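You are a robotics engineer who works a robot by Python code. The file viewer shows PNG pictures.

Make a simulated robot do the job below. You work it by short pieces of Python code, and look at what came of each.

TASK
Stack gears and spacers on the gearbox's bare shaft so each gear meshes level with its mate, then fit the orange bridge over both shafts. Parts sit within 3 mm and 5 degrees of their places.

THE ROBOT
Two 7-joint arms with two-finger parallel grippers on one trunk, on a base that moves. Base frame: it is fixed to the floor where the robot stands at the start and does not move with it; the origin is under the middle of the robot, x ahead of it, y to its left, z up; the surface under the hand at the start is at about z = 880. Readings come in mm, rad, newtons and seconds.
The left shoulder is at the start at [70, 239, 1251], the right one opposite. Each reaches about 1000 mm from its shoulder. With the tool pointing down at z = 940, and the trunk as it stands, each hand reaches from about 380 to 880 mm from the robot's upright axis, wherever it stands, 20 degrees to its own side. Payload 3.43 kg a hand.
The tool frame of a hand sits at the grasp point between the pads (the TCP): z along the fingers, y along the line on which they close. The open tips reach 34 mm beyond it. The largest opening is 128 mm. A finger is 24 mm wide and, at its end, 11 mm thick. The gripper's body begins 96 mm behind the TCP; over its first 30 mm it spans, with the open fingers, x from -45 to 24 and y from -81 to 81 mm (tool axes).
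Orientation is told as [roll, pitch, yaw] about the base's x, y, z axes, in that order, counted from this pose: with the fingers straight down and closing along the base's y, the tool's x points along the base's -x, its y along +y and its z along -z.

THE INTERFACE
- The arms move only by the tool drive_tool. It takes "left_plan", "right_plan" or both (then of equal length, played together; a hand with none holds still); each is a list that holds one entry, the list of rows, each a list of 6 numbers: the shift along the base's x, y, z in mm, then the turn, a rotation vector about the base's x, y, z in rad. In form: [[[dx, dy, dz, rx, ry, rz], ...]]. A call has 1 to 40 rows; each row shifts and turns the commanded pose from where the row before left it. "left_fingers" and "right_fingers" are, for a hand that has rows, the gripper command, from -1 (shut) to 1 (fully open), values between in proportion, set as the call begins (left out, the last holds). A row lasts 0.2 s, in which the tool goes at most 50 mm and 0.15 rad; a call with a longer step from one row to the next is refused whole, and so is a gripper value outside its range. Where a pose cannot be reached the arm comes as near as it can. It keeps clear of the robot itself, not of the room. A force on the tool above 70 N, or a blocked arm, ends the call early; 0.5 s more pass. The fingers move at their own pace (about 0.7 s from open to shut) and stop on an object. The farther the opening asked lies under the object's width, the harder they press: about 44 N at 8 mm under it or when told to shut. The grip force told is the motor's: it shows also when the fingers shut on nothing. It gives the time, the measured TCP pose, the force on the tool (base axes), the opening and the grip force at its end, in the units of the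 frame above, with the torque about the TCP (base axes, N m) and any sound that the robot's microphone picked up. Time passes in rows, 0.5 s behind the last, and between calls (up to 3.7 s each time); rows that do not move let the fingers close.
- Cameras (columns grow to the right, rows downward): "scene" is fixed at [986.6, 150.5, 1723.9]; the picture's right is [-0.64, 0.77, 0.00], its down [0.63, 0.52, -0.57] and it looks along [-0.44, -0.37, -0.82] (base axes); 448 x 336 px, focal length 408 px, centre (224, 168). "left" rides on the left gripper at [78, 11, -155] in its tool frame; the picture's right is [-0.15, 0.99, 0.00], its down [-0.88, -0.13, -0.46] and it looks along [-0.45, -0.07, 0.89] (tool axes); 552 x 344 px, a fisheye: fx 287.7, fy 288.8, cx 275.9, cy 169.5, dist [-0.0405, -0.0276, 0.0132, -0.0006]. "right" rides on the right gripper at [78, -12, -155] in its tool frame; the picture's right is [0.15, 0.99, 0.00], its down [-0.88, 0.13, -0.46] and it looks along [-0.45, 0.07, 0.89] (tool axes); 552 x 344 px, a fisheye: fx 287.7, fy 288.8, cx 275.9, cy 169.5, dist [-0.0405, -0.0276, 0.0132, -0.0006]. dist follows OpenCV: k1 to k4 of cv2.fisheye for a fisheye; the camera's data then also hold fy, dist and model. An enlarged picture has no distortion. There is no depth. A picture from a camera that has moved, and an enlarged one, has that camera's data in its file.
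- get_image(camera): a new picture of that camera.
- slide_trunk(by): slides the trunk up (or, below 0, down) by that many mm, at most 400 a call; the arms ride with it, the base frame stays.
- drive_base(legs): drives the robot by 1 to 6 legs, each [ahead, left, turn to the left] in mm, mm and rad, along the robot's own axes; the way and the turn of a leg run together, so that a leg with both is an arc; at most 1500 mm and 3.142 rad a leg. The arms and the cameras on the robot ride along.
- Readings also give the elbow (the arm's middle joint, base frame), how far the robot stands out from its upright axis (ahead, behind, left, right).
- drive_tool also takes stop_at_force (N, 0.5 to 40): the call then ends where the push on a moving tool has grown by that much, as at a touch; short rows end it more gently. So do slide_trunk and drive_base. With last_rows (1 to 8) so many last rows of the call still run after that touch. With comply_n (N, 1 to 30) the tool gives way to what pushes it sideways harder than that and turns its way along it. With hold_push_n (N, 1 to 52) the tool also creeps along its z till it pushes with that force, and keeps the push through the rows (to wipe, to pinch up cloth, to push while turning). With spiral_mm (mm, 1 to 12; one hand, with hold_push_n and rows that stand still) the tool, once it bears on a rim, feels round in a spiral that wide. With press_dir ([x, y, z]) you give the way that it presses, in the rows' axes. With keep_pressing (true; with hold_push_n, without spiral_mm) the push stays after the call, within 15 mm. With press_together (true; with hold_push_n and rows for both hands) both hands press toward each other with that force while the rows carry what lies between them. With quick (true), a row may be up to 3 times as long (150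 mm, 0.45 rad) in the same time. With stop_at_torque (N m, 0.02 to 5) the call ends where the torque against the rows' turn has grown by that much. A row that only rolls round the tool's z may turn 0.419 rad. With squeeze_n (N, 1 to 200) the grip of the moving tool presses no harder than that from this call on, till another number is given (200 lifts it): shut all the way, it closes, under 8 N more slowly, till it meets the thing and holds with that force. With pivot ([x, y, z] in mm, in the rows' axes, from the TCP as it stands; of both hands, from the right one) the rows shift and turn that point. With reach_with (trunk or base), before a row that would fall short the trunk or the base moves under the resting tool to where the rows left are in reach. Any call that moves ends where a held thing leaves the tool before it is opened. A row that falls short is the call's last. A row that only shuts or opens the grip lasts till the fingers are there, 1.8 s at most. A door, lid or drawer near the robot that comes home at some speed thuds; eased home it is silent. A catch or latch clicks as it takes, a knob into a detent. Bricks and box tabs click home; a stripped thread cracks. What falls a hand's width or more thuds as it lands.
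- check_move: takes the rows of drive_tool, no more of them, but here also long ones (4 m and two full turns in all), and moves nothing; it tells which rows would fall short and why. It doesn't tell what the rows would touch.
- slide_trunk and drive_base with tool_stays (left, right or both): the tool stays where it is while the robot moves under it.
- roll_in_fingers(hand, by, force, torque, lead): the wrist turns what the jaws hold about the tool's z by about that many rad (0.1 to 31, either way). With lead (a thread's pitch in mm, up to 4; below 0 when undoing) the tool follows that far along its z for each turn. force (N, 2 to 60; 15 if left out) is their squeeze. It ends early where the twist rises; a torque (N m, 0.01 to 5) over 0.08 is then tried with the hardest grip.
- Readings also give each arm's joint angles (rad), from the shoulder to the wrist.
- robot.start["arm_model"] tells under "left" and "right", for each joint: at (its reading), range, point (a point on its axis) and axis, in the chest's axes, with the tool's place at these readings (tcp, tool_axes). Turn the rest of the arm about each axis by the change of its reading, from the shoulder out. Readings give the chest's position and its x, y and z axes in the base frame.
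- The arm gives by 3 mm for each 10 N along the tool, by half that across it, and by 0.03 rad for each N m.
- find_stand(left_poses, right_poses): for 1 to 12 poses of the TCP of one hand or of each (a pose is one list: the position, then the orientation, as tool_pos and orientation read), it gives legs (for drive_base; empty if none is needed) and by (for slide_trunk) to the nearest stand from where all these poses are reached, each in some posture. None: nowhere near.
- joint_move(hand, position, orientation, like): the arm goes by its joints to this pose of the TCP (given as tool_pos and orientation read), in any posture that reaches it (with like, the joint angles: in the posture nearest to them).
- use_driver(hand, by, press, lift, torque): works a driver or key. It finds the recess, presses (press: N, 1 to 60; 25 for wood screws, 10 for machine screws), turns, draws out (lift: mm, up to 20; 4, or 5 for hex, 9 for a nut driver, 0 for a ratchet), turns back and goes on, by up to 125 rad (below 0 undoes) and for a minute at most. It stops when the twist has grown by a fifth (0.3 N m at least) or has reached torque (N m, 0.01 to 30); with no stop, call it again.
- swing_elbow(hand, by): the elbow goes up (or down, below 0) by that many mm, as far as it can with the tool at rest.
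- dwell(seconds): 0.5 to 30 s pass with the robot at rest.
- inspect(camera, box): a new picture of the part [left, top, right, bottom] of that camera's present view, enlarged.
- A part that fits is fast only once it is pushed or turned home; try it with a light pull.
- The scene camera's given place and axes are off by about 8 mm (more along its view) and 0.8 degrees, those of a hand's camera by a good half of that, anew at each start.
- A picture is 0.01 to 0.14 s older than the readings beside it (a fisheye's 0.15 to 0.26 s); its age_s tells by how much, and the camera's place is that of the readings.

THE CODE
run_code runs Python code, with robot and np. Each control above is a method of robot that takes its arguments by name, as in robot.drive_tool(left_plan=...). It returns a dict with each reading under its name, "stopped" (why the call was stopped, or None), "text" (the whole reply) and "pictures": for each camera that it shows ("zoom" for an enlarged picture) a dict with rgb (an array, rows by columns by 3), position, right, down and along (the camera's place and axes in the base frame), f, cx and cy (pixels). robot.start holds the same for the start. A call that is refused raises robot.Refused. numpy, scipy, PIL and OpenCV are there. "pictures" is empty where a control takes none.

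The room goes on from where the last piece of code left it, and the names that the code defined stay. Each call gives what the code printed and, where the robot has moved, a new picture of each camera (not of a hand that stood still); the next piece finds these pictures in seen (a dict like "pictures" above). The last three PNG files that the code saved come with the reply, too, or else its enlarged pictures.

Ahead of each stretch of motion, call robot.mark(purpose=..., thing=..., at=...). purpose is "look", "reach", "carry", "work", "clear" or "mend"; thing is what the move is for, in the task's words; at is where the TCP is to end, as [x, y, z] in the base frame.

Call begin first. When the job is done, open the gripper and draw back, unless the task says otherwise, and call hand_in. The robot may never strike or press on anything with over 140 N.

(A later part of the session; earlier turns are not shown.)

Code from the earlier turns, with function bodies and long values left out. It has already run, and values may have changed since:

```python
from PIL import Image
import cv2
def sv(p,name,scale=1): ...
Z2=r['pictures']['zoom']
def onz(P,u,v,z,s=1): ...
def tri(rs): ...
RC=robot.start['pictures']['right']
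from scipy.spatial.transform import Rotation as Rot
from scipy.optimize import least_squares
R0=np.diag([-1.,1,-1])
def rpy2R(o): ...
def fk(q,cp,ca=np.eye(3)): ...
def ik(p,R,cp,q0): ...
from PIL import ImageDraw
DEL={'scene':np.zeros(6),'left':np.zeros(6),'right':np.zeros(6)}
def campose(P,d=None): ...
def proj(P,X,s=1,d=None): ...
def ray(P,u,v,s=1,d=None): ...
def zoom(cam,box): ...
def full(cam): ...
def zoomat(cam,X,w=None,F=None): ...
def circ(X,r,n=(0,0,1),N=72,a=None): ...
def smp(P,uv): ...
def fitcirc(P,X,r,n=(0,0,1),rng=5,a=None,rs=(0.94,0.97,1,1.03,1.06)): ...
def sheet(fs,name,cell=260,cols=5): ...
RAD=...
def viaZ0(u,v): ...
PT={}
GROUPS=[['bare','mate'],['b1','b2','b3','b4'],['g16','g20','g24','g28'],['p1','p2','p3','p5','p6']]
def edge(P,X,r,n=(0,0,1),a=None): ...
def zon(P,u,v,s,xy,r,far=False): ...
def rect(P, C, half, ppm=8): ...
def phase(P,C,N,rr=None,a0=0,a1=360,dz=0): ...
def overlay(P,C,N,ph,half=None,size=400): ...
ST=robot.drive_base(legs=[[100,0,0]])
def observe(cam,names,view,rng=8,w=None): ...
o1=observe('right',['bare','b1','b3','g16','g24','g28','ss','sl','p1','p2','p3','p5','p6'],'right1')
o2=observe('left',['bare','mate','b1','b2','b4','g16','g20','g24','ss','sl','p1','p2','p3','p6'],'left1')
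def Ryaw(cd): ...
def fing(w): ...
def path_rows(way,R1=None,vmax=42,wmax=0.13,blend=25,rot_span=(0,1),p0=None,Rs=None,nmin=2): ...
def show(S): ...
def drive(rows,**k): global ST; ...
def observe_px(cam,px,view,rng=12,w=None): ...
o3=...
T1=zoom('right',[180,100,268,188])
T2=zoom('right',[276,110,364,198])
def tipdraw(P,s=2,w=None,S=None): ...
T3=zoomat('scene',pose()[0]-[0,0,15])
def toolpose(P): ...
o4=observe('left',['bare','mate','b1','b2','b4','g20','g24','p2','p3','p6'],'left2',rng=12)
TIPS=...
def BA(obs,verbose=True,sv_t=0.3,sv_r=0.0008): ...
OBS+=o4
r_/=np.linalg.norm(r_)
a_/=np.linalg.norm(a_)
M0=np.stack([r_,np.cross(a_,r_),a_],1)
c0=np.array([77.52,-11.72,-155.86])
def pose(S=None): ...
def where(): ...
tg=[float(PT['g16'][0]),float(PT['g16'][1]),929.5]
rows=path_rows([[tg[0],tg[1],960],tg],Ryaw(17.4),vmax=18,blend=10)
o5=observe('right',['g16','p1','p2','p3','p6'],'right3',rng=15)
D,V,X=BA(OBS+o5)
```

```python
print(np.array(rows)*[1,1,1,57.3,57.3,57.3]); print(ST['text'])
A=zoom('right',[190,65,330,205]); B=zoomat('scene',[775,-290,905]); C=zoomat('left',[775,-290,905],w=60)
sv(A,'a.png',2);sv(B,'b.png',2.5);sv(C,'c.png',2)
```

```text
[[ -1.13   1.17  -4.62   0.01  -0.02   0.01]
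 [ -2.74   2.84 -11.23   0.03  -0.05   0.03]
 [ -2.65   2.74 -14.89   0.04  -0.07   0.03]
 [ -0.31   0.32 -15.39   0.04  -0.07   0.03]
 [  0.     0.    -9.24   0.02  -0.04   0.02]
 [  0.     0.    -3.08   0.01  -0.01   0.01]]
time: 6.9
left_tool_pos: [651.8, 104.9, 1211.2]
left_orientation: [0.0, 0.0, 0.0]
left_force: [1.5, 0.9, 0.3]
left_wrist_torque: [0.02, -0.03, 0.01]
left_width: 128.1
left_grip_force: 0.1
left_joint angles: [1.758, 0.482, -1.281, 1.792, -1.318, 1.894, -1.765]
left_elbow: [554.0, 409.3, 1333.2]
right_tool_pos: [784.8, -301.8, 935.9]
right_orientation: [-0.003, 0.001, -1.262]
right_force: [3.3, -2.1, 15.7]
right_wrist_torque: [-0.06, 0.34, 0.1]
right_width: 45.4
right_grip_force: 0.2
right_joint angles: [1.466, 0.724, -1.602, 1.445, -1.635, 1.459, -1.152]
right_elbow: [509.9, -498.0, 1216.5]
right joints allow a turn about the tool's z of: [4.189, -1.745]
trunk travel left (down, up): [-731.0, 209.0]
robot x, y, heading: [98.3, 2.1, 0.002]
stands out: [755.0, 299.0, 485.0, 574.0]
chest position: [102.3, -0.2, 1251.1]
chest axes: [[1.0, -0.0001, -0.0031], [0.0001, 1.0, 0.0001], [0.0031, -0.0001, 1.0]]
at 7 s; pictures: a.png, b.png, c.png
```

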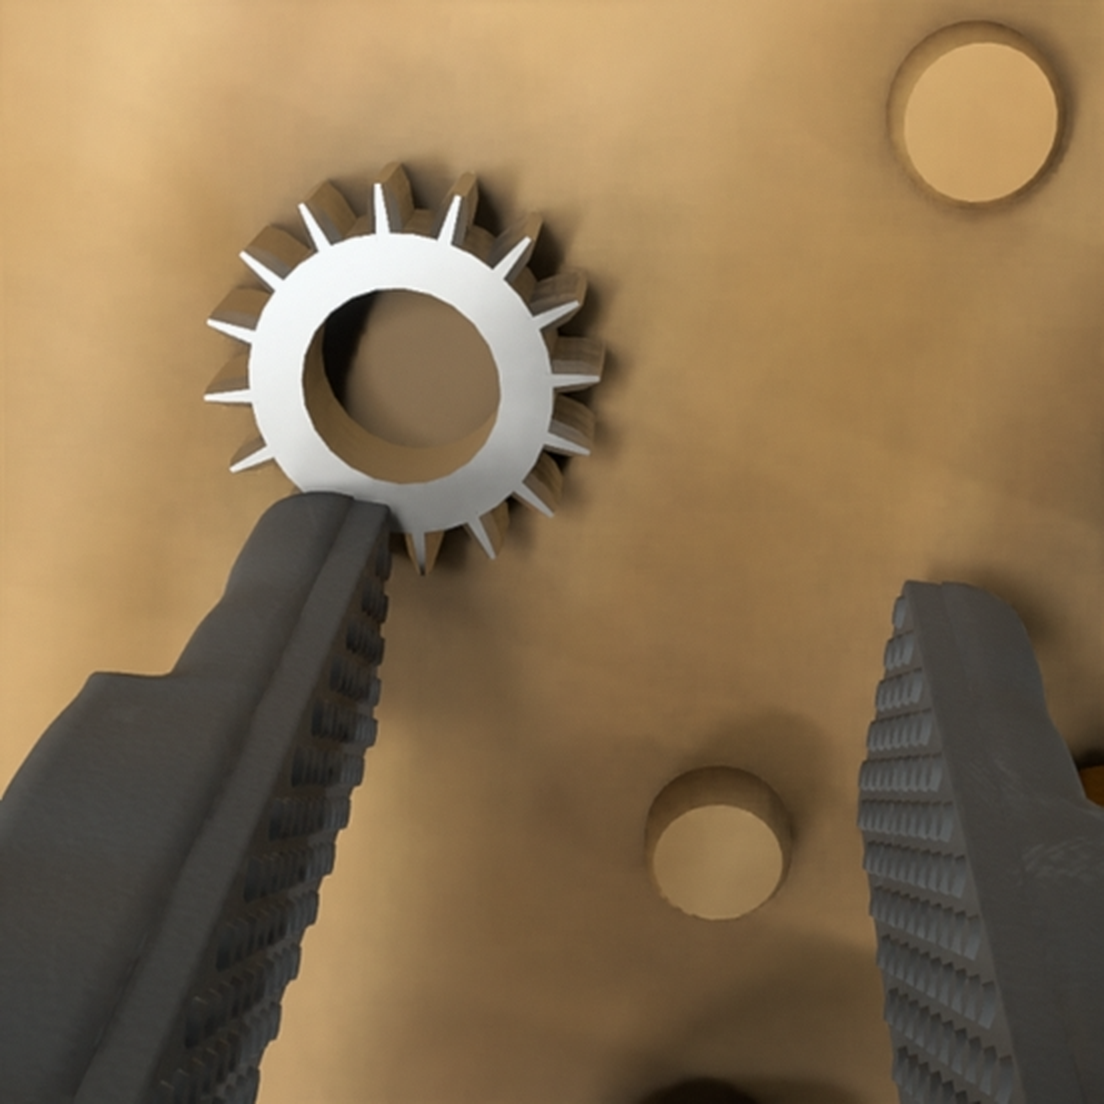

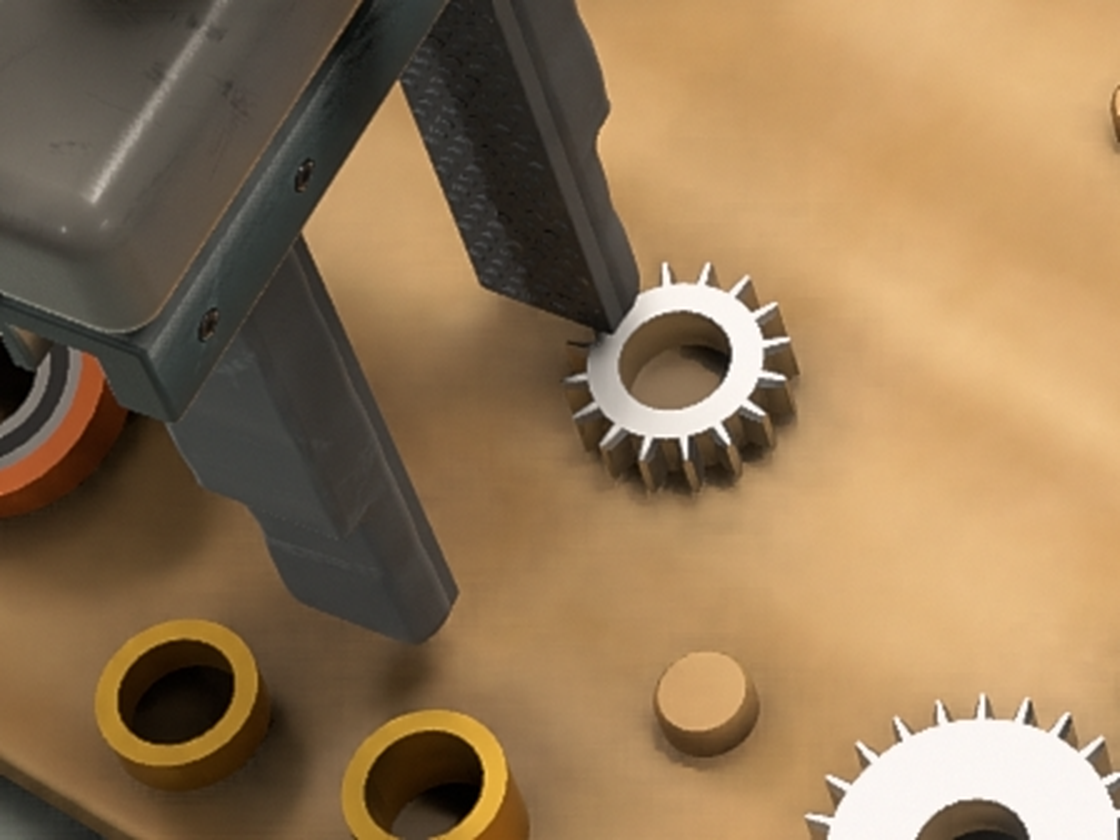

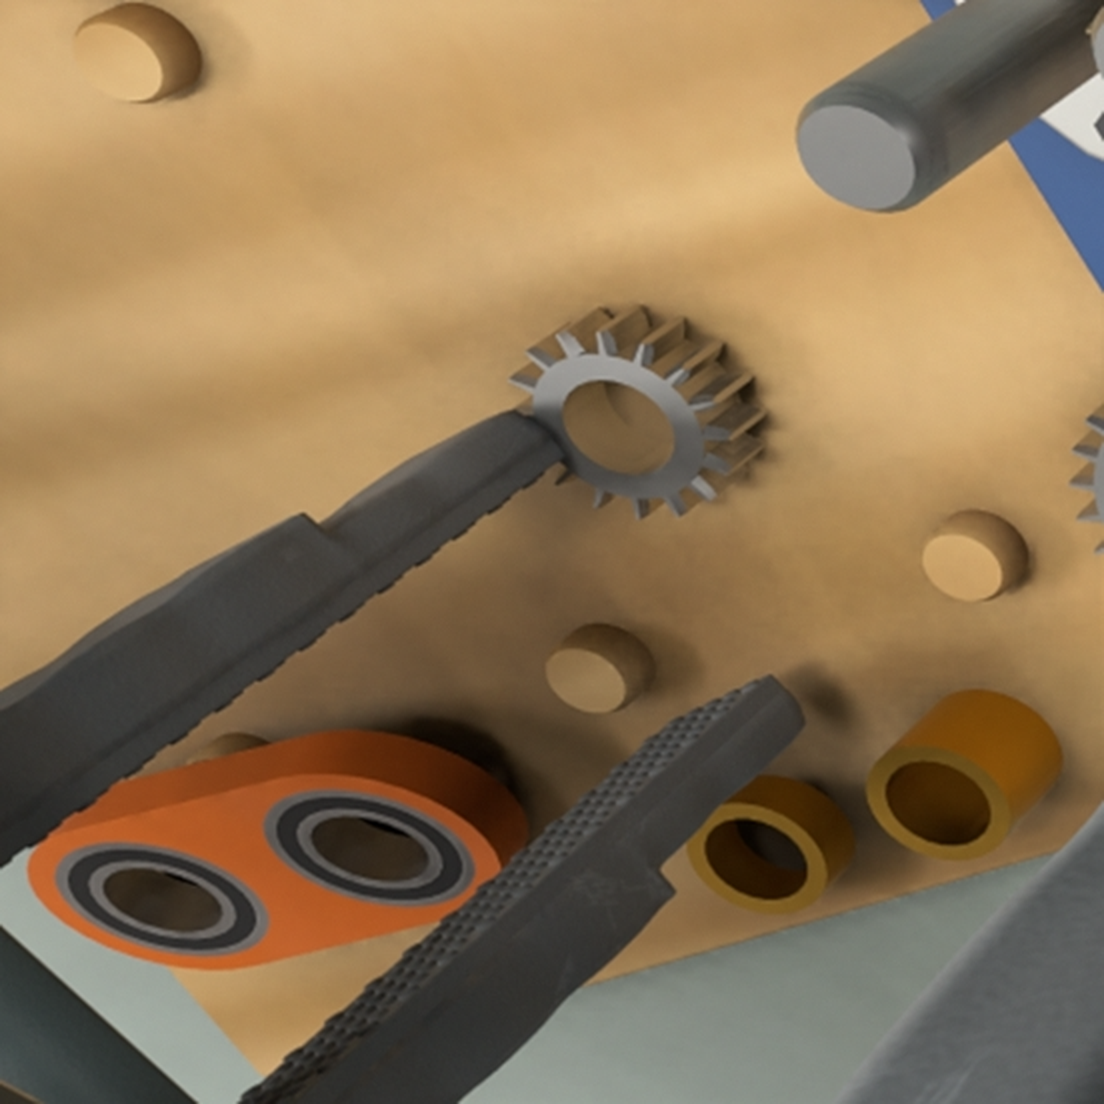

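```python
fa=fitcirc(A,onz(A,401,386,904,2),8.6);fb=fitcirc(B,onz(B,676,360,904,2.5),8.6);fc=fitcirc(C,onz(C,619,427,904,2),8.6)
g,e=tri([ray(f['P'],*f['uv']) for f in (fa,fb,fc)]); print(g,e,[f['r'] for f in (fa,fb,fc)])
CUR={n:PT[n].copy() for n in ('g16','g20','g24','g28','ss','sl')}
CUR['g16']=onz(B,*fb['uv'],PT['g16'][2]); ph=phase(A,g,16); print(CUR['g16'],ph,phase(B,CUR['g16'],16))
def nearest(a,step,to): return a+step*round((to-a)/step)
cd=nearest(ph[0]+11.25,22.5,18); print(cd)
p,R=pose()
tg=[float(CUR['g16'][0]),float(CUR['g16'][1]),950.]
rows=path_rows([[786.1,-298.8,952],tg],Ryaw(cd),vmax=15,blend=8,p0=np.array([786.1,-298.8,929.5]),Rs=Ryaw(17.4),rot_span=(0.35,1))
robot.mark(purpose='mend',thing='smallest gear',at=tg)
drive(rows,right_fingers=fing(52)); where()
def locate(n,cams=('right','scene'),rng=25,X=None,pic=True):
    X=CUR[n] if X is None else X; out=[]
    for c in cams:
        Z=zoomat(c,X,w=(None if c!='right' else (110 if n in('g24','g28') else 90))); f=fitcirc(Z,X,8.6,rng=rng,rs=(0.98,1,1.02)); f['X']=onz(Z,*f['uv'],X[2])
        f['ph']=phase(Z,f['X'],int(n[1:])) if n[0]=='g' else None
        print(n,c,f['X'],'r',round(f['r'],2),'score',round(f['score'],1),f['ph']); out.append((n,f))
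    if pic: sheet(out,'a.png')
    return out
o=locate('g16')
```

```text
[ 755.52 -285.72  902.52] [0.8, 0.1, 0.8] [np.float64(8.707583932696215), np.float64(8.68717943828582), np.float64(8.815395479284101)]
[ 755.91 -284.96  904.07] (np.float64(7.9), np.float64(19.7)) (np.float64(6.67), np.float64(21.7))
19.15
pos [753.7, -287.1, 949.9] rpy [  0.34  -0.29 -70.99] F [-0.9, -0.7, -0.1] T [0.0, 0.02, -0.01] w 51.9 g 0.0 stop None
   right joints allow a turn about the tool's z of: [4.014, -1.92]
settled [ 753.35 -285.35  949.35] [  0.33  -0.1  -70.84] tip [ 753.56 -285.34  915.35]
g16 right [ 756.09 -286.65  904.07] r 8.61 score 1.1 (np.float64(21.75), np.float64(0.1))
g16 scene [ 742.93 -284.29  904.07] r 8.67 score 3.4 (np.float64(11.57), np.float64(2.0))
at 8 s; pictures: scene, right, a.png
```

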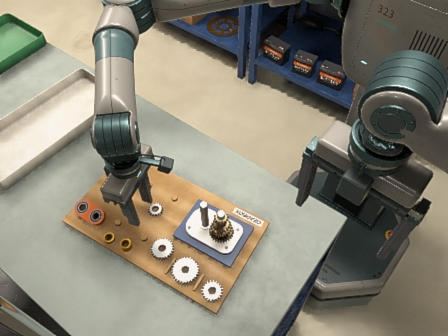

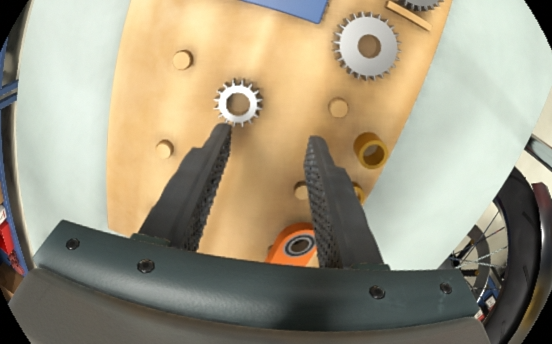

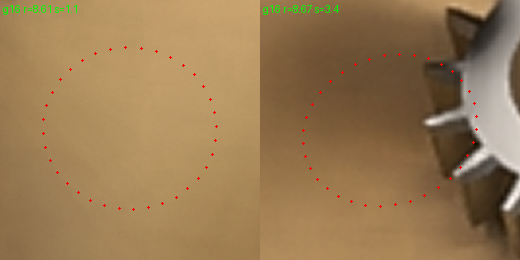

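```python
F=full('right'); X=onz(F,238,103,904.07); print(X)
o=locate('g16',cams=('right','scene','left'),X=X)
print(tri([ray(f['P'],*f['uv']) for n,f in o]))
C=zoomat('left',X,w=70); sv(C,'b.png',2); sv(zoom('scene',[50,140,280,320]),'c.png',2)
```

```text
[ 721.97 -271.25  904.07]
g16 right [ 721.96 -272.03  904.07] r 8.73 score 12.0 (np.float64(15.29), np.float64(24.2))
g16 scene [ 724.86 -273.16  904.07] r 8.68 score 13.2 (np.float64(14.83), np.float64(23.2))
g16 left [ 725.37 -272.42  904.07] r 8.73 score 7.3 (np.float64(15.2), np.float64(10.7))
(array([ 724.05, -272.17,  904.7 ]), [2.1, 1.2, 1.1])
at 8 s; pictures: a.png, b.png, c.png
```

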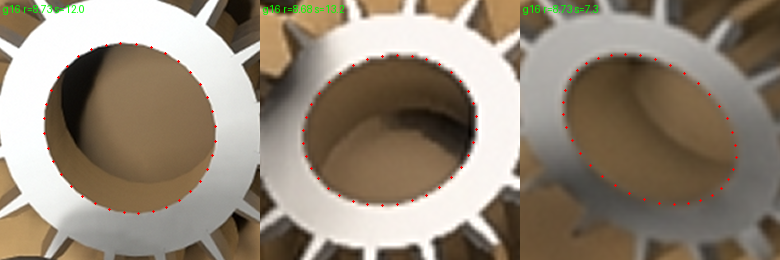

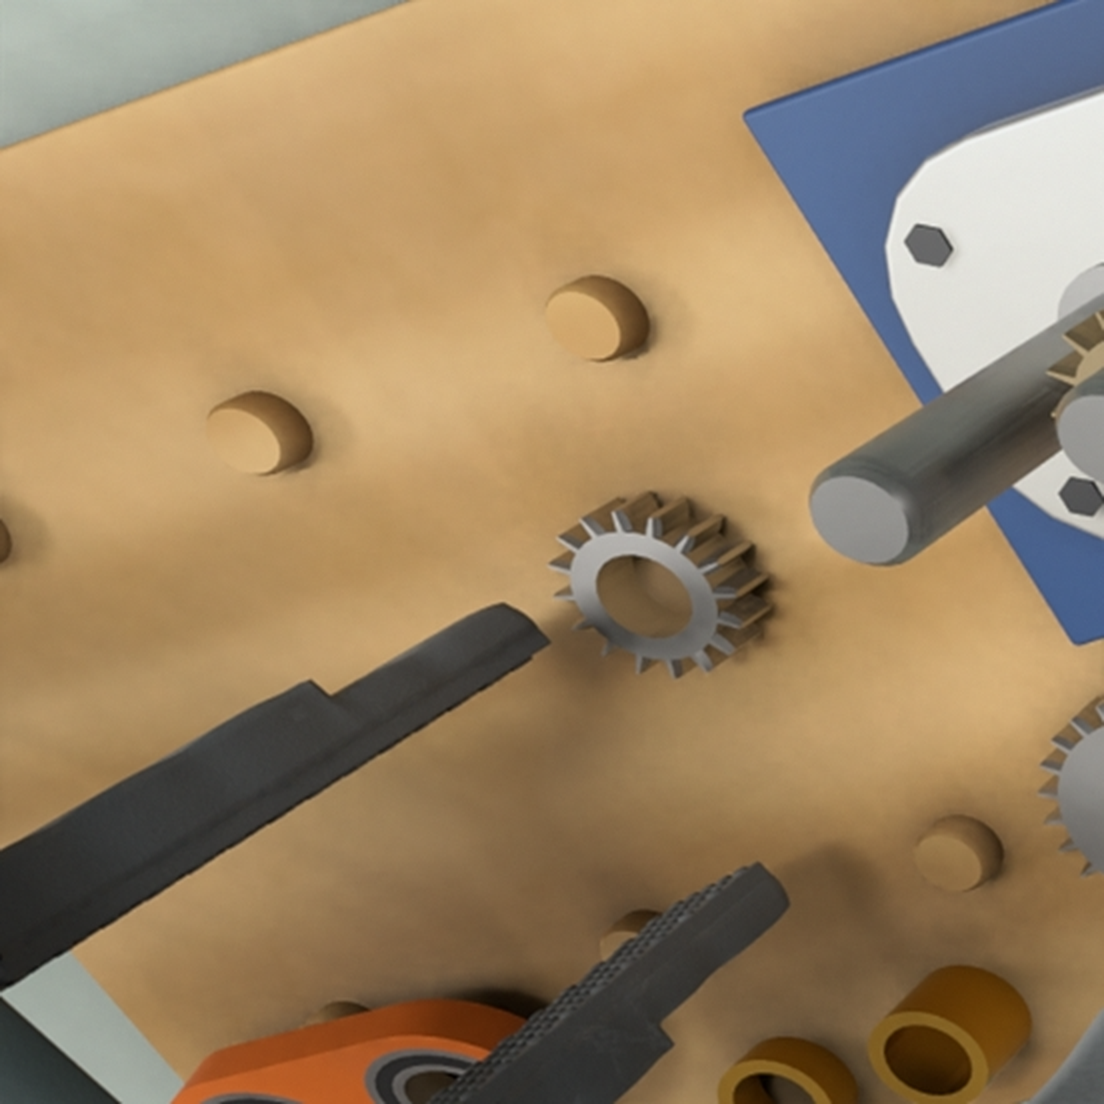

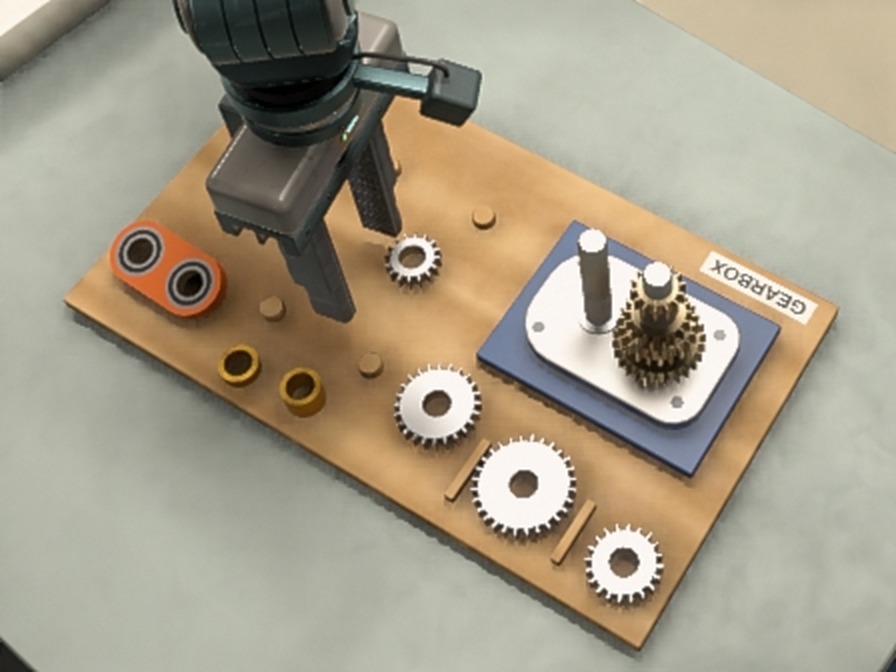

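```python
def refcheck(names,rng=25):
    oo=observe('right',names,'tmp',rng=rng)
    for n,f in oo: print(n,onz(f['P'],*f['uv'],PT[n][2])-PT[n],round(f['score'],1),round(f['r'],2))
    return oo
where(); refcheck(['p2','p3','p6'])
ST=robot.dwell(seconds=0.5); show(ST); print(ST['time'])
where(); o5=refcheck(['p2','p3','p6','g24','sl'])
o=locate('g16',cams=('right','scene','left'),X=X)
```

```text
settled [ 753.35 -285.35  949.35] [  0.33  -0.1  -70.84] tip [ 753.56 -285.34  915.35]
p2 [-2.54  1.22  0.  ] 6.5 6.51
p3 [-2.55  0.94  0.  ] 8.3 6.53
p6 [-3.05  1.05  0.  ] 6.6 6.55
pos [753.6, -287.2, 949.7] rpy [  0.23  -0.06 -70.76] F [0.0, -0.5, 0.0] T [0.02, -0.02, 0.02] w 51.9 g 0.0 stop None
   right_mean force: [-0.13, 0.17, -0.26]
8.9
settled [ 753.23 -285.54  949.15] [  0.26  -0.04 -70.83] tip [ 753.39 -285.52  915.15]
p2 [-1.29  0.41  0.  ] 7.0 6.5
p3 [-1.17  0.14  0.  ] 8.4 6.51
p6 [-1.62  0.15  0.  ] 6.3 6.52
g24 [-1.79 -0.03  0.  ] 10.2 8.81
sl [-1.89  0.15  0.  ] 6.5 8.81
g16 right [ 723.31 -272.87  904.07] r 8.69 score 11.9 (np.float64(15.18), np.float64(23.7))
g16 scene [ 724.86 -273.16  904.07] r 8.68 score 13.1 (np.float64(14.81), np.float64(23.0))
g16 left [ 725.24 -272.49  904.07] r 8.7 score 7.7 (np.float64(15.04), np.float64(11.7))
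at 9 s; pictures: scene, a.png
```

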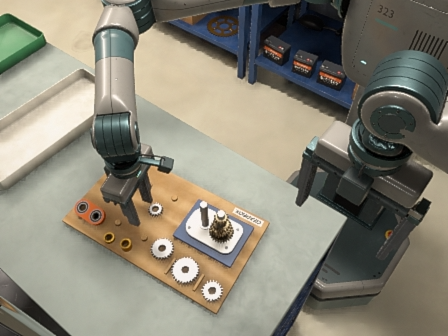

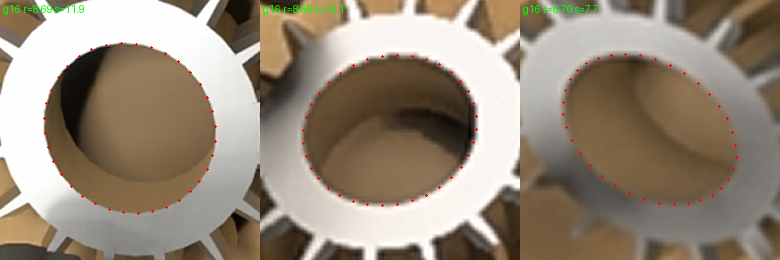

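```python
for n,f in o5: f['view']='right4'
T4=zoomat('scene',[753,-285,925]); T5=zoomat('left',[753,-285,920],w=60); T6=zoom('right',[180,100,268,188]);T7=zoom('right',[276,110,364,198])
tipdraw(T4,2.5).save('a.png');tipdraw(T5,2).save('b.png')
```

```text
at 9 s; pictures: a.png, b.png
```

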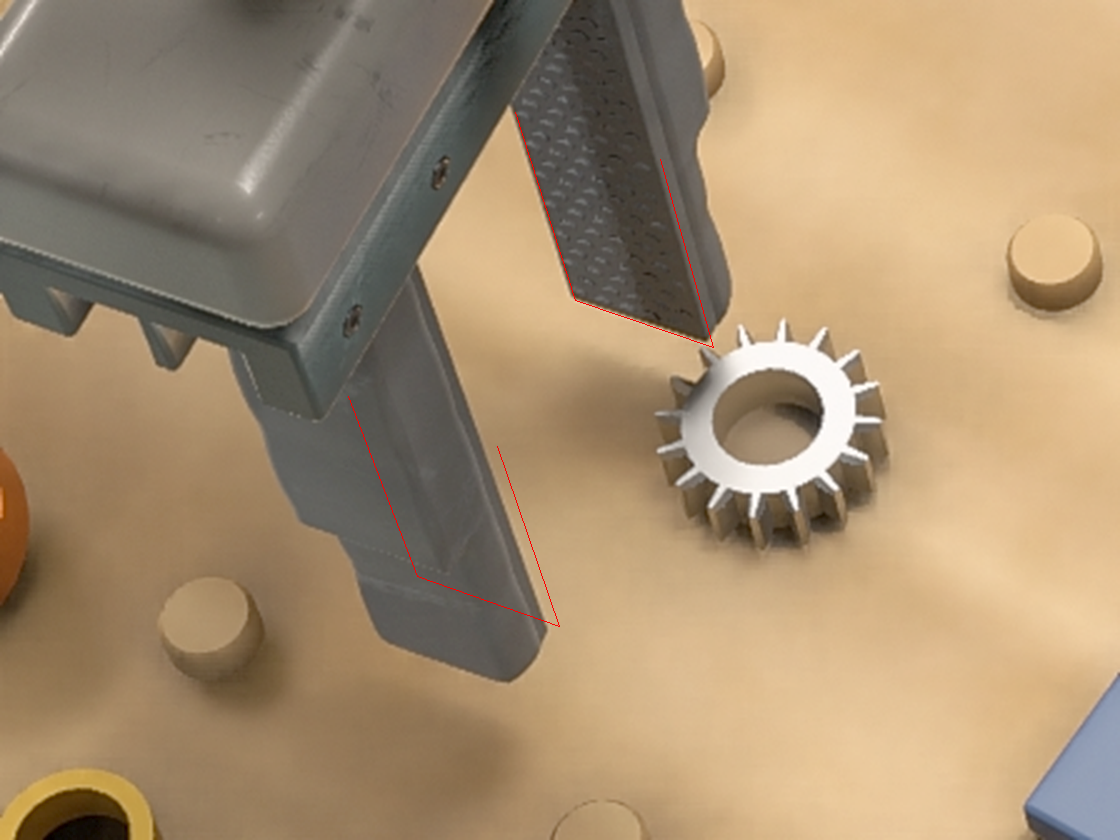

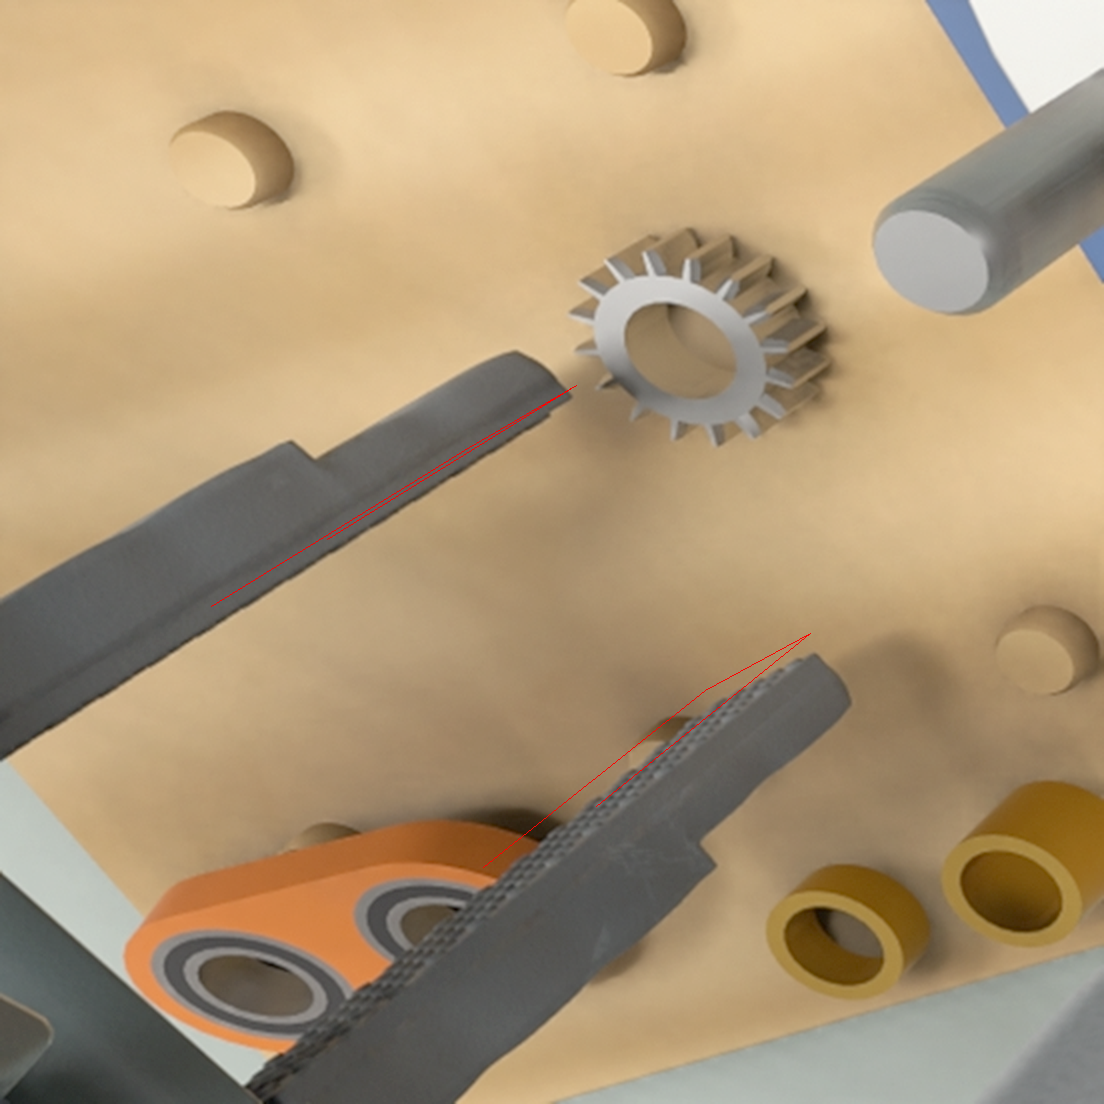

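```python
o6=observe('left',['bare','mate','b1','b2','b4','g20','g24','p2','p3','p6','sl','ss'],'left3',rng=12); print([round(float(f['score']),1) for n,f in o6])
o7=[]
for (n,f),v in zip(o,('right4','scene0','left3')): f['view']=v; o7.append(('g16b',f))
PT['g16b']=np.array([724.86,-273.16,904.07]); GROUPS[2].append('g16b')
TIPS=[(T1,T1,51.7,1,-1,673,340,2,.15,None,None),(T2,T2,51.7,1,1,413,342,2,.15,None,None),(Z2,Z2,128,-1,1,787,78,2,.5,None,None),(RC,RC,128,1,-1,178.5,118,1,.7,None,None),(RC,RC,128,1,1,362,144,1,.7,None,None),
(T3,T1,51.7,-1,-1,613,313,2.5,.6,None,'right2'),(T3,T1,51.7,1,-1,749,361,2.5,.6,None,'right2'),(T3,T1,51.7,1,1,562,662,2.5,.6,None,'right2'),
(T4,T6,51.9,-1,-1,571,295,2.5,.3,None,'right4'),(T4,T6,51.9,1,-1,707,339,2.5,.3,None,'right4'),(T4,T6,51.9,1,1,546,629,2.5,.3,None,'right4'),
(T5,T6,51.9,1,-1,571,398,2,.3,'left3','right4'),(T5,T6,51.9,1,1,814,653,2,.3,'left3','right4')]
def BA(obs,verbose=True,sv_t=0.7,sv_r=0.0015):
    names=sorted({n for n,_ in obs}); views=sorted({f['view'] for _,f in obs if f['P']['cam']!='scene'}); cams=['scene','left','right']
    def un(x):
        D={c:x[6*i:6*i+6] for i,c in enumerate(cams)}; k=18
        V={v:x[k+6*i:k+6*i+6] for i,v in enumerate(views)}; k+=6*len(views)
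        X={n:x[k+3*i:k+3*i+3] for i,n in enumerate(names)}
        return D,V,X
    def cp(P,D,v):
        o,M=campose(P,v); d=D[P['cam']]; return o+M@d[:3],M@Rot.from_rotvec(d[3:]).as_matrix()
    def pj(P,oM,X,s=1):
        c=(X-oM[0])@oM[1]
        if P.get('model')=='fisheye':
            K=np.array([[P['f'],0,P['cx']],[0,P['fy'],P['cy']],[0,0,1]]); uv=cv2.fisheye.distortPoints((c[:2]/c[2])[None,None],K,np.array(P['dist']))[0,0]
        else: uv=np.array([P['cx'],P['cy']])+P['f']*c[:2]/c[2]
        return uv*s-0.5
    z6=np.zeros(6)
    def res(x):
        D,V,X=un(x); r=[]; ch={}
        for n,f in obs:
            P=f['P']
            if f['view'] not in ch: ch[f['view']]=cp(P,D,V.get(f['view'],z6))
            r+=list((pj(P,ch[f['view']],X[n])-f['uv'])/P['f']*np.linalg.norm(X[n]-P['position'])/f.get('sig',0.12))
        xa,e,zt=x[-3:]
        for (P,PR,w,sx,sy,u,v,s,sg,v1,v2) in TIPS:
            o,M=campose(PR,V.get(v2,z6)); R=M@M0.T; p=o-R@c0
            Q=p+R@np.array([sx*xa,sy*(w/2+e),zt])
            r+=list((pj(P,cp(P,D,V.get(v1,z6)),Q,s)-[u,v])/s/P['f']*np.linalg.norm(Q-P['position'])/sg)
        r+=[(xa-11.7)/0.5,(e-0.9)/0.5,(zt-33.8)/0.3]
        for c in cams:
            k=1 if c=='scene' else 0.55
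            r+=list(D[c][:3]/(k*np.array([7,7,12])))+list(D[c][3:]/(k*0.012))
        for v in views:
            k=4 if v in('right1','left1') else 1
            r+=list(V[v][:3]/sv_t/k)+list(V[v][3:]/sv_r/k)
        for g in GROUPS:
            z=np.array([X[n][2] for n in g if n in X]); r+=list((z-z.mean())/0.05)
        return np.array(r)
    x0=np.r_[np.concatenate([DEL[c] for c in cams]),np.zeros(6*len(views)),np.concatenate([PT[n] for n in names]),11.7,.9,33.8]
    xs=np.r_[np.tile([1,1,1,.002,.002,.002],3+len(views)),np.ones(3*len(names)+3)]
    s=least_squares(res,x0,x_scale=xs,loss='soft_l1',f_scale=2.0,max_nfev=15)
    D,V,X=un(s.x); sd=np.sqrt(np.diag(np.linalg.inv(s.jac.T@s.jac))); Ds,Vs,Xs=un(sd)
    if verbose:
        for c in cams: print(c,D[c][:3],np.degrees(D[c][3:]),'+-',Ds[c][:3],np.degrees(Ds[c][3:]))
        for v in views: print(v,V[v][:3],np.degrees(V[v][3:]))
        for n in names: print(n,X[n],'+-',Xs[n])
        rr=s.fun[:2*len(obs)].reshape(-1,2)*0.12
        print('rms',np.sqrt((rr**2).mean()),[(n,f['view'],e.round(2)) for (n,f),e in zip(obs,rr) if np.linalg.norm(e)>0.3])
        print('tips',s.x[-3:],s.fun[2*len(obs):2*len(obs)+2*len(TIPS)],'C',np.linalg.norm(X['bare']-X['mate']))
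    return D,V,X
D,V,X=BA(OBS+o5+o6+o7)
sv(np.zeros((8,8,3),np.uint8),'a.png')
```

```text
[7.3, 7.6, 11.7, 11.8, 10.7, 8.4, 9.2, 6.2, 6.3, 4.7, 8.7, 8.9]
scene [ 4.41 -1.19 -6.45] [ 0.56 -0.27  0.09] +- [1.58 1.22 2.09] [0.07 0.09 0.09]
left [ 0.39 -2.94 -0.76] [ 0.23 -0.02  0.06] +- [1.11 1.02 1.24] [0.07 0.08 0.11]
right [ 6.74 -1.85  7.98] [-0.3  -0.46 -0.29] +- [0.31 0.34 0.63] [0.08 0.09 0.1 ]
left0 [ 0.05 -0.3  -0.14] [-0.   -0.02 -0.02]
left1 [-0.99 -2.45 -1.88] [-0.1   0.09  0.07]
left2 [ 0.57  0.29 -0.24] [-0.01  0.05  0.01]
left3 [-0.55  0.04  0.57] [ 0.03 -0.04  0.01]
right0 [ 0.14  0.82 -0.38] [-0.04 -0.01 -0.  ]
right1 [ 0.27 -2.22 -2.79] [-0.29  0.03 -0.07]
right2 [-0.55 -0.44  0.4 ] [ 0.03 -0.06 -0.03]
right4 [ 0.51  0.58 -0.38] [-0.01  0.03  0.01]
b1 [ 664.48 -183.3   912.79] +- [0.54 0.54 0.67]
b2 [649.29 -88.53 912.8 ] +- [0.62 0.66 0.67]
b3 [ 713.8 -175.4  912.8] +- [0.56 0.57 0.67]
b4 [698.59 -80.67 912.79] +- [0.63 0.68 0.67]
bare [ 684.91 -152.65 1001.  ] +- [0.56 0.57 0.63]
g16 [ 785.55 -299.01  902.39] +- [0.57 0.55 0.68]
g16b [ 724.29 -273.4   902.4 ] +- [0.52 0.52 0.68]
g20 [786.67 -45.94 902.39] +- [0.72 0.77 0.68]
g24 [ 784.86 -191.91  902.4 ] +- [0.59 0.6  0.68]
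g28 [ 788.83 -119.11  902.38] +- [0.65 0.67 0.68]
mate [ 678.36 -111.17 1001.03] +- [0.6  0.62 0.63]
p1 [ 695.39 -405.35  898.11] +- [0.56 0.56 0.68]
p2 [ 684.38 -336.28  898.14] +- [0.52 0.51 0.68]
p3 [ 672.37 -262.38  898.12] +- [0.51 0.5  0.68]
p5 [ 802.8  -317.3   898.14] +- [0.6  0.57 0.68]
p6 [ 790.85 -243.34  898.13] +- [0.58 0.57 0.68]
sl [ 829.89 -258.53  909.29] +- [0.62 0.6  0.69]
ss [ 841.45 -303.07  900.23] +- [0.64 0.61 0.7 ]
rms 0.05114780458747664 []
tips [11.67  0.88 33.98] [ 0.13  0.42 -0.3   0.27 -0.07  0.49 -0.52 -0.03  0.13 -0.17  0.01 -0.37 -0.22  0.24  0.35 -1.34  0.46  0.15  0.01  0.69  0.56  0.35  0.21 -0.88
  0.51  0.64] C 41.997379276079634
at 9 s; pictures: a.png
```

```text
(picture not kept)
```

```python
OBS+=o5+o6+o7; DEL.update(D);PT.update(X)
CUR={n:PT[n].copy() for n in ('g20','g24','g28','ss','sl')}; CUR['g16']=PT['g16b'].copy()
ZB=PT['g20'][2]-11.0
def vpose(names,rng=22,pic=None,minscore=4.5):
    oo=observe('right',names,'tmp',rng=rng)
    if pic: sheet(oo,pic)
    good=[(n,f) for n,f in oo if f['score']>minscore and abs(f['s']-1)<0.05]
    P=oo[0][1]['P']
    def res(v):
        r=[]
        for n,f in good: r+=list((proj(f['P'],PT[n],d=DEL['right']+v)[0]-f['uv'])/f['P']['f']*np.linalg.norm(PT[n]-P['position'])/0.12)
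        return np.r_[r,v[:3]/2,v[3:]/0.0015]
    s=least_squares(res,np.zeros(6),x_scale=[1,1,1,.002,.002,.002],loss='soft_l1',f_scale=2)
    o,M=campose(P,s.x); R=M@M0.T; p=o-R@c0
    print('vision',p,np.degrees(Rot.from_matrix(R@R0).as_euler('xyz')),'tip',p+34*R[:,2],'used',[n for n,_ in good],'maxres',round(np.abs(s.fun[:-6]).max()*.12,2) if good else None)
    return p,R,s.x
p,R,v=vpose(['p2','p3','p6','g24','sl'])
g=CUR['g16']; tg=[float(g[0]),float(g[1]),float(ZB+34+2)]
ZERO=[[0.]*6]
rows=path_rows([[g[0],g[1],947],tg],Ryaw(26.35),vmax=5,blend=8,p0=p,Rs=R,rot_span=(0,0.6))
robot.mark(purpose='reach',thing='smallest gear',at=tg)
drive(rows,stop_at_force=5); where()
p,R,v=vpose(['p3','p6','g24','b1','b3'],pic='b.png')
o=locate('g16')
```

```text
vision [ 754.01 -285.57  949.69] [  0.27  -0.05 -70.81] tip [ 754.17 -285.55  915.69] used ['p2', 'p3', 'p6', 'g24', 'sl'] maxres 0.07
pos [722.3, -273.8, 927.3] rpy [ -0.17  -0.11 -63.66] F [-0.5, 0.8, 1.0] T [-0.01, 0.02, -0.02] w 51.9 g 0.1 stop None
   right joints allow a turn about the tool's z of: [4.189, -1.745]
settled [ 723.41 -273.36  926.29] [ -0.16  -0.13 -63.62] tip [ 723.36 -273.48  892.29]
vision [ 723.58 -272.84  928.52] [ -0.17  -0.1  -63.72] tip [ 723.52 -272.94  894.52] used ['p3', 'p6', 'g24', 'b3'] maxres 0.09
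g16 right [ 723.59 -272.96  902.4 ] r 8.69 score 9.0 (np.float64(15.1), np.float64(12.5))
g16 scene [ 724.29 -273.36  902.4 ] r 8.67 score 7.6 (np.float64(14.21), np.float64(10.8))
at 12 s; pictures: scene, right, b.png, a.png
```

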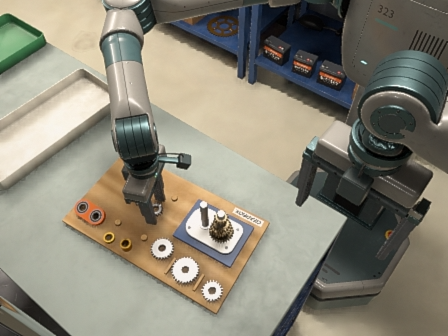

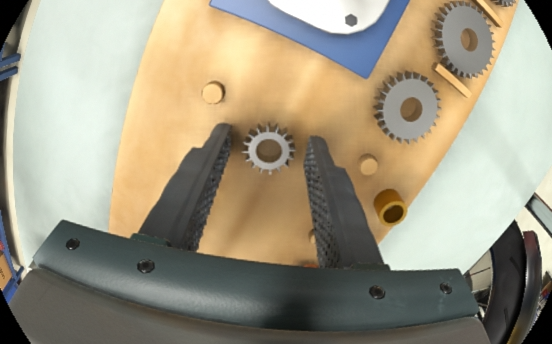

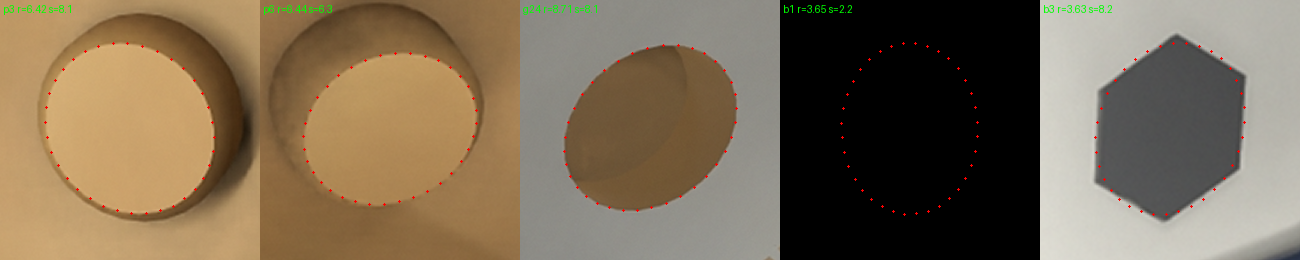

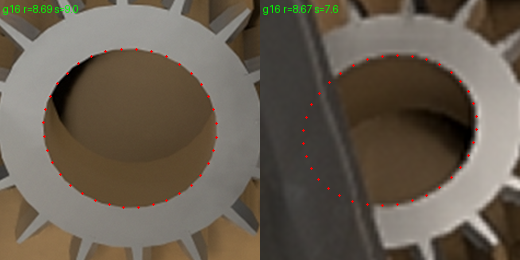

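```python
drive(ZERO,right_fingers=-1,squeeze_n=25); print(ST['time']); where()
p,R,v=vpose(['p3','p6','g24','b3'])
def inhand(n,zt,rng=25,pic='a.png'):
    # zt: tool z of the part's top face
    F=full('right'); p,R=toolpose(F); X=p+R@np.array([0,0,zt])
    Z=zoomat('right',X,F=F,w=110 if n in('g24','g28') else 90); f=fitcirc(Z,X,8.65,n=-R[:,2],rng=rng,rs=(0.98,1,1.02))
    o,d=ray(Z,*f['uv']); Xw=o+d*((X-o)@R[:,2])/(d@R[:,2]); h=R.T@(Xw-p); rel=None
    if n[0]=='g':
        N=int(n[1:]); cd=np.degrees(np.arctan2(R[1,1],R[0,1])); ph=phase(Z,Xw,N); rel=(ph[0]-cd)%(360/N); print('tooth rel',round(rel,2),'half pitch',round(180/N,2),ph[1])
    print('in hand',h,'r',round(f['r'],2),'score',round(f['score'],1))
    if pic:
        im=Image.fromarray(Z['rgb']); d=ImageDraw.Draw(im)
        for q in f['pts'][::2]: d.ellipse([q[0]-1,q[1]-1,q[0]+1,q[1]+1],fill=(255,0,0))
        im.save(pic)
    return h,rel
h,rel=inhand('g16',p[2]-CUR['g16'][2])
```

```text
pos [722.8, -274.0, 926.9] rpy [ -0.34   0.11 -63.71] F [0.3, -0.1, -0.4] T [-0.01, 0.01, 0.02] w 33.8 g 21.7 stop None
   right_mean force: [0.05, 0.02, -0.11]
   right joints allow a turn about the tool's z of: [4.189, -1.745]
12.9
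settled [ 723.15 -274.46  927.48] [ -0.35   0.14 -63.68] tip [ 722.93 -274.47  893.48]
vision [ 724.08 -273.18  927.08] [ -0.33   0.17 -63.72] tip [ 723.86 -273.17  893.09] used ['p3', 'p6', 'g24', 'b3'] maxres 0.08
tooth rel 10.91 half pitch 11.25 10.7
in hand [-0.41 -0.02 24.69] r 8.78 score 8.6
at 13 s; pictures: scene, right, a.png
```

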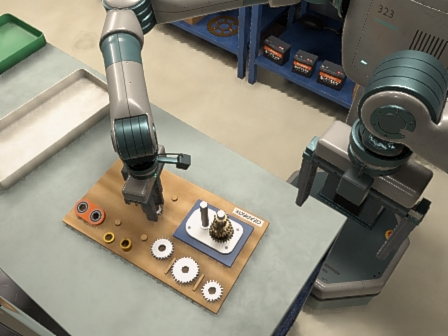

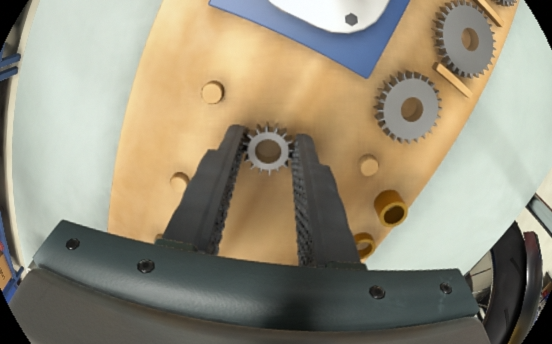

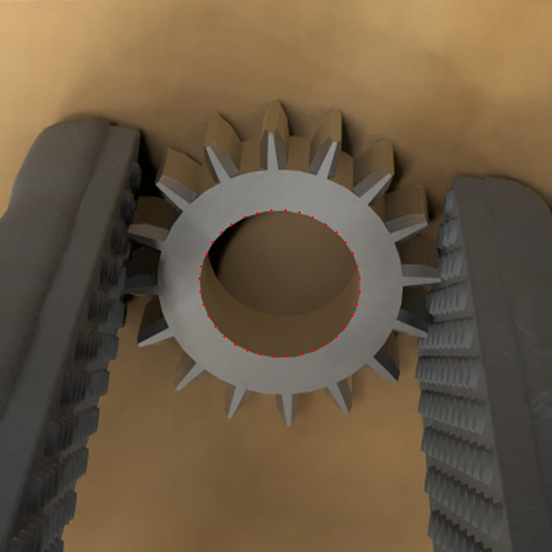

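```python
def carry(h,thick,cd,thing,gap=5,p0=None,Rs=None,target=None,purpose='carry'):
    R1=Ryaw(cd); b=PT['bare'] if target is None else target
    tg=b+[0,0,gap]-R1@(h+[0,0,thick]); zc=tg[2]+22
    rows=path_rows([[p0[0],p0[1],zc],[tg[0],tg[1],zc],tg],R1,vmax=36,blend=45,p0=p0,Rs=Rs,rot_span=(0.12,0.85))
    robot.mark(purpose=purpose,thing=thing,at=[float(x) for x in tg]); print('target',tg,len(rows))
    drive(rows+ZERO*2); return tg
cd=9.1+11.25
tg=carry(h,11,cd,'smallest gear',p0=p,Rs=R); where()
p,R,v=vpose(['mate','b2','b4','b3','b1','g24','g28'],pic='b.png')
h,rel=inhand('g16',h[2])
print('bottom centre - shaft top',p+R@(h+[0,0,11])-PT['bare'])
```

```text
target [ 684.79 -152.26 1041.68] 10
pos [684.4, -154.4, 1042.5] rpy [  0.06   0.   -69.44] F [0.7, -0.5, -1.0] T [-0.01, 0.0, -0.02] w 33.8 g 22.2 stop None
   right_mean force: [0.01, 0.15, -0.78]
   right joints allow a turn about the tool's z of: [3.665, -2.269]
settled [ 684.25 -154.36 1041.47] [  0.03   0.13 -69.36] tip [ 684.24 -154.28 1007.47]
vision [ 685.32 -152.   1043.49] [ -0.14   0.01 -69.53] tip [ 685.24 -152.03 1009.49] used ['mate', 'b2', 'b4', 'b3', 'b1', 'g24', 'g28'] maxres 4.13
tooth rel 11.79 half pitch 11.25 7.0
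in hand [-0.39 -0.03 24.69] r 8.79 score 7.4
bottom centre - shaft top [0.43 0.25 6.81]
at 15 s; pictures: scene, right, b.png, a.png
```

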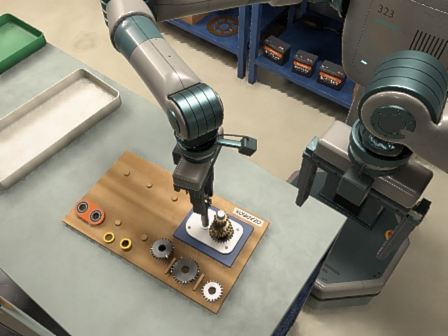

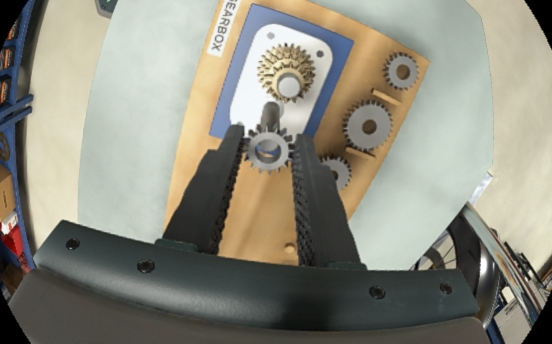

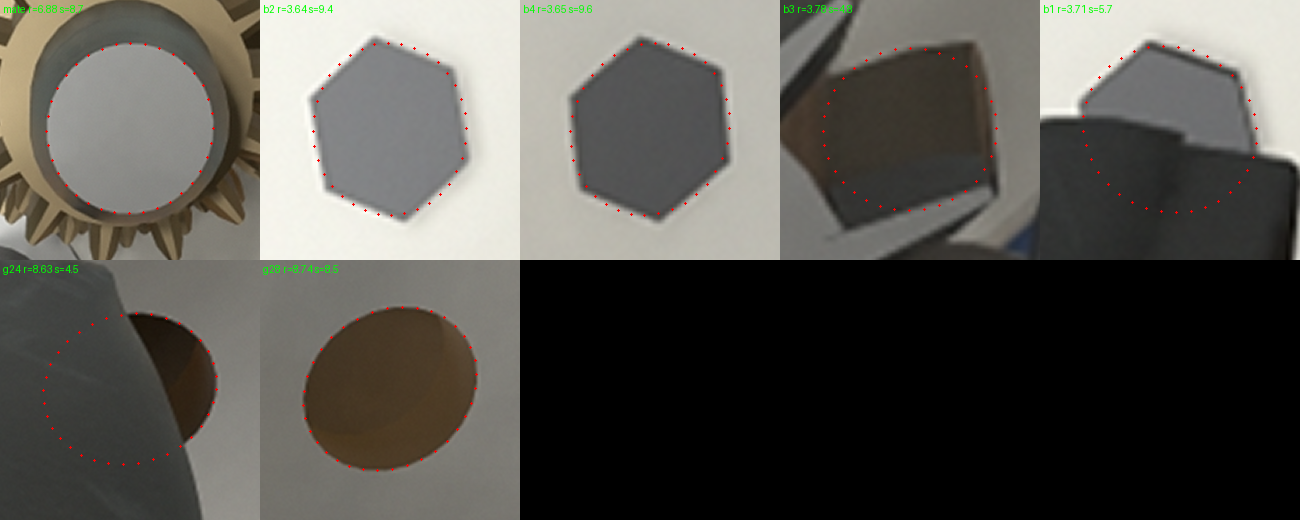

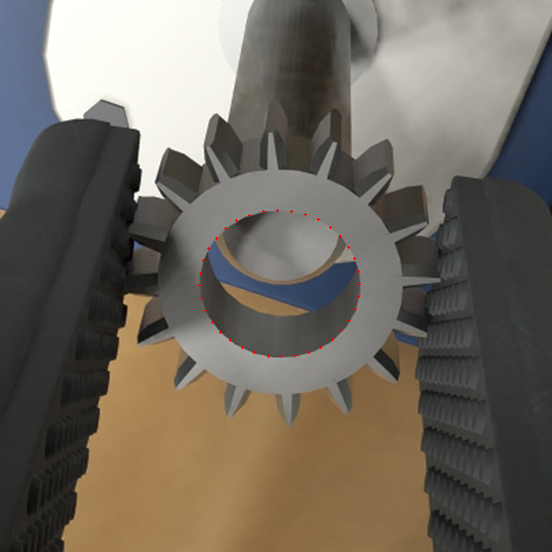

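```python
RAD.update(mate=6.97,bare=6.97,b1=3.68,b2=3.68,b3=3.68,b4=3.68,g20=8.75,g24=8.75,g28=8.75,ss=8.75,sl=8.75)
p,R,v=vpose(['mate','b2','b4','g20','g28'],pic='b.png')
print('bottom centre - shaft top',p+R@(h+[0,0,11])-PT['bare'])
def over(cam,items,C,w=None,s=2):
    Z=zoomat(cam,C,w=w); im=Image.fromarray(Z['rgb']); im=im.resize((int(im.width*s),int(im.height*s)),Image.LANCZOS); d=ImageDraw.Draw(im)
    for X,r in items:
        for q in proj(Z,circ(X,r,N=36),s): d.ellipse([q[0]-1,q[1]-1,q[0]+1,q[1]+1],fill=(255,0,0))
    return im
its=[(p+R@h,8.75),(PT['mate'],7),(PT['bare'],7)]
over('scene',its,PT['bare'],s=2.5).save('a.png'); over('left',its,PT['bare'],w=60).save('c.png')
```

```text
vision [ 685.31 -152.08 1043.07] [ -0.05   0.04 -69.49] tip [ 685.27 -152.06 1009.07] used ['mate', 'b2', 'b4', 'g20', 'g28'] maxres 0.15
bottom centre - shaft top [0.47 0.22 6.39]
at 15 s; pictures: b.png, a.png, c.png
```

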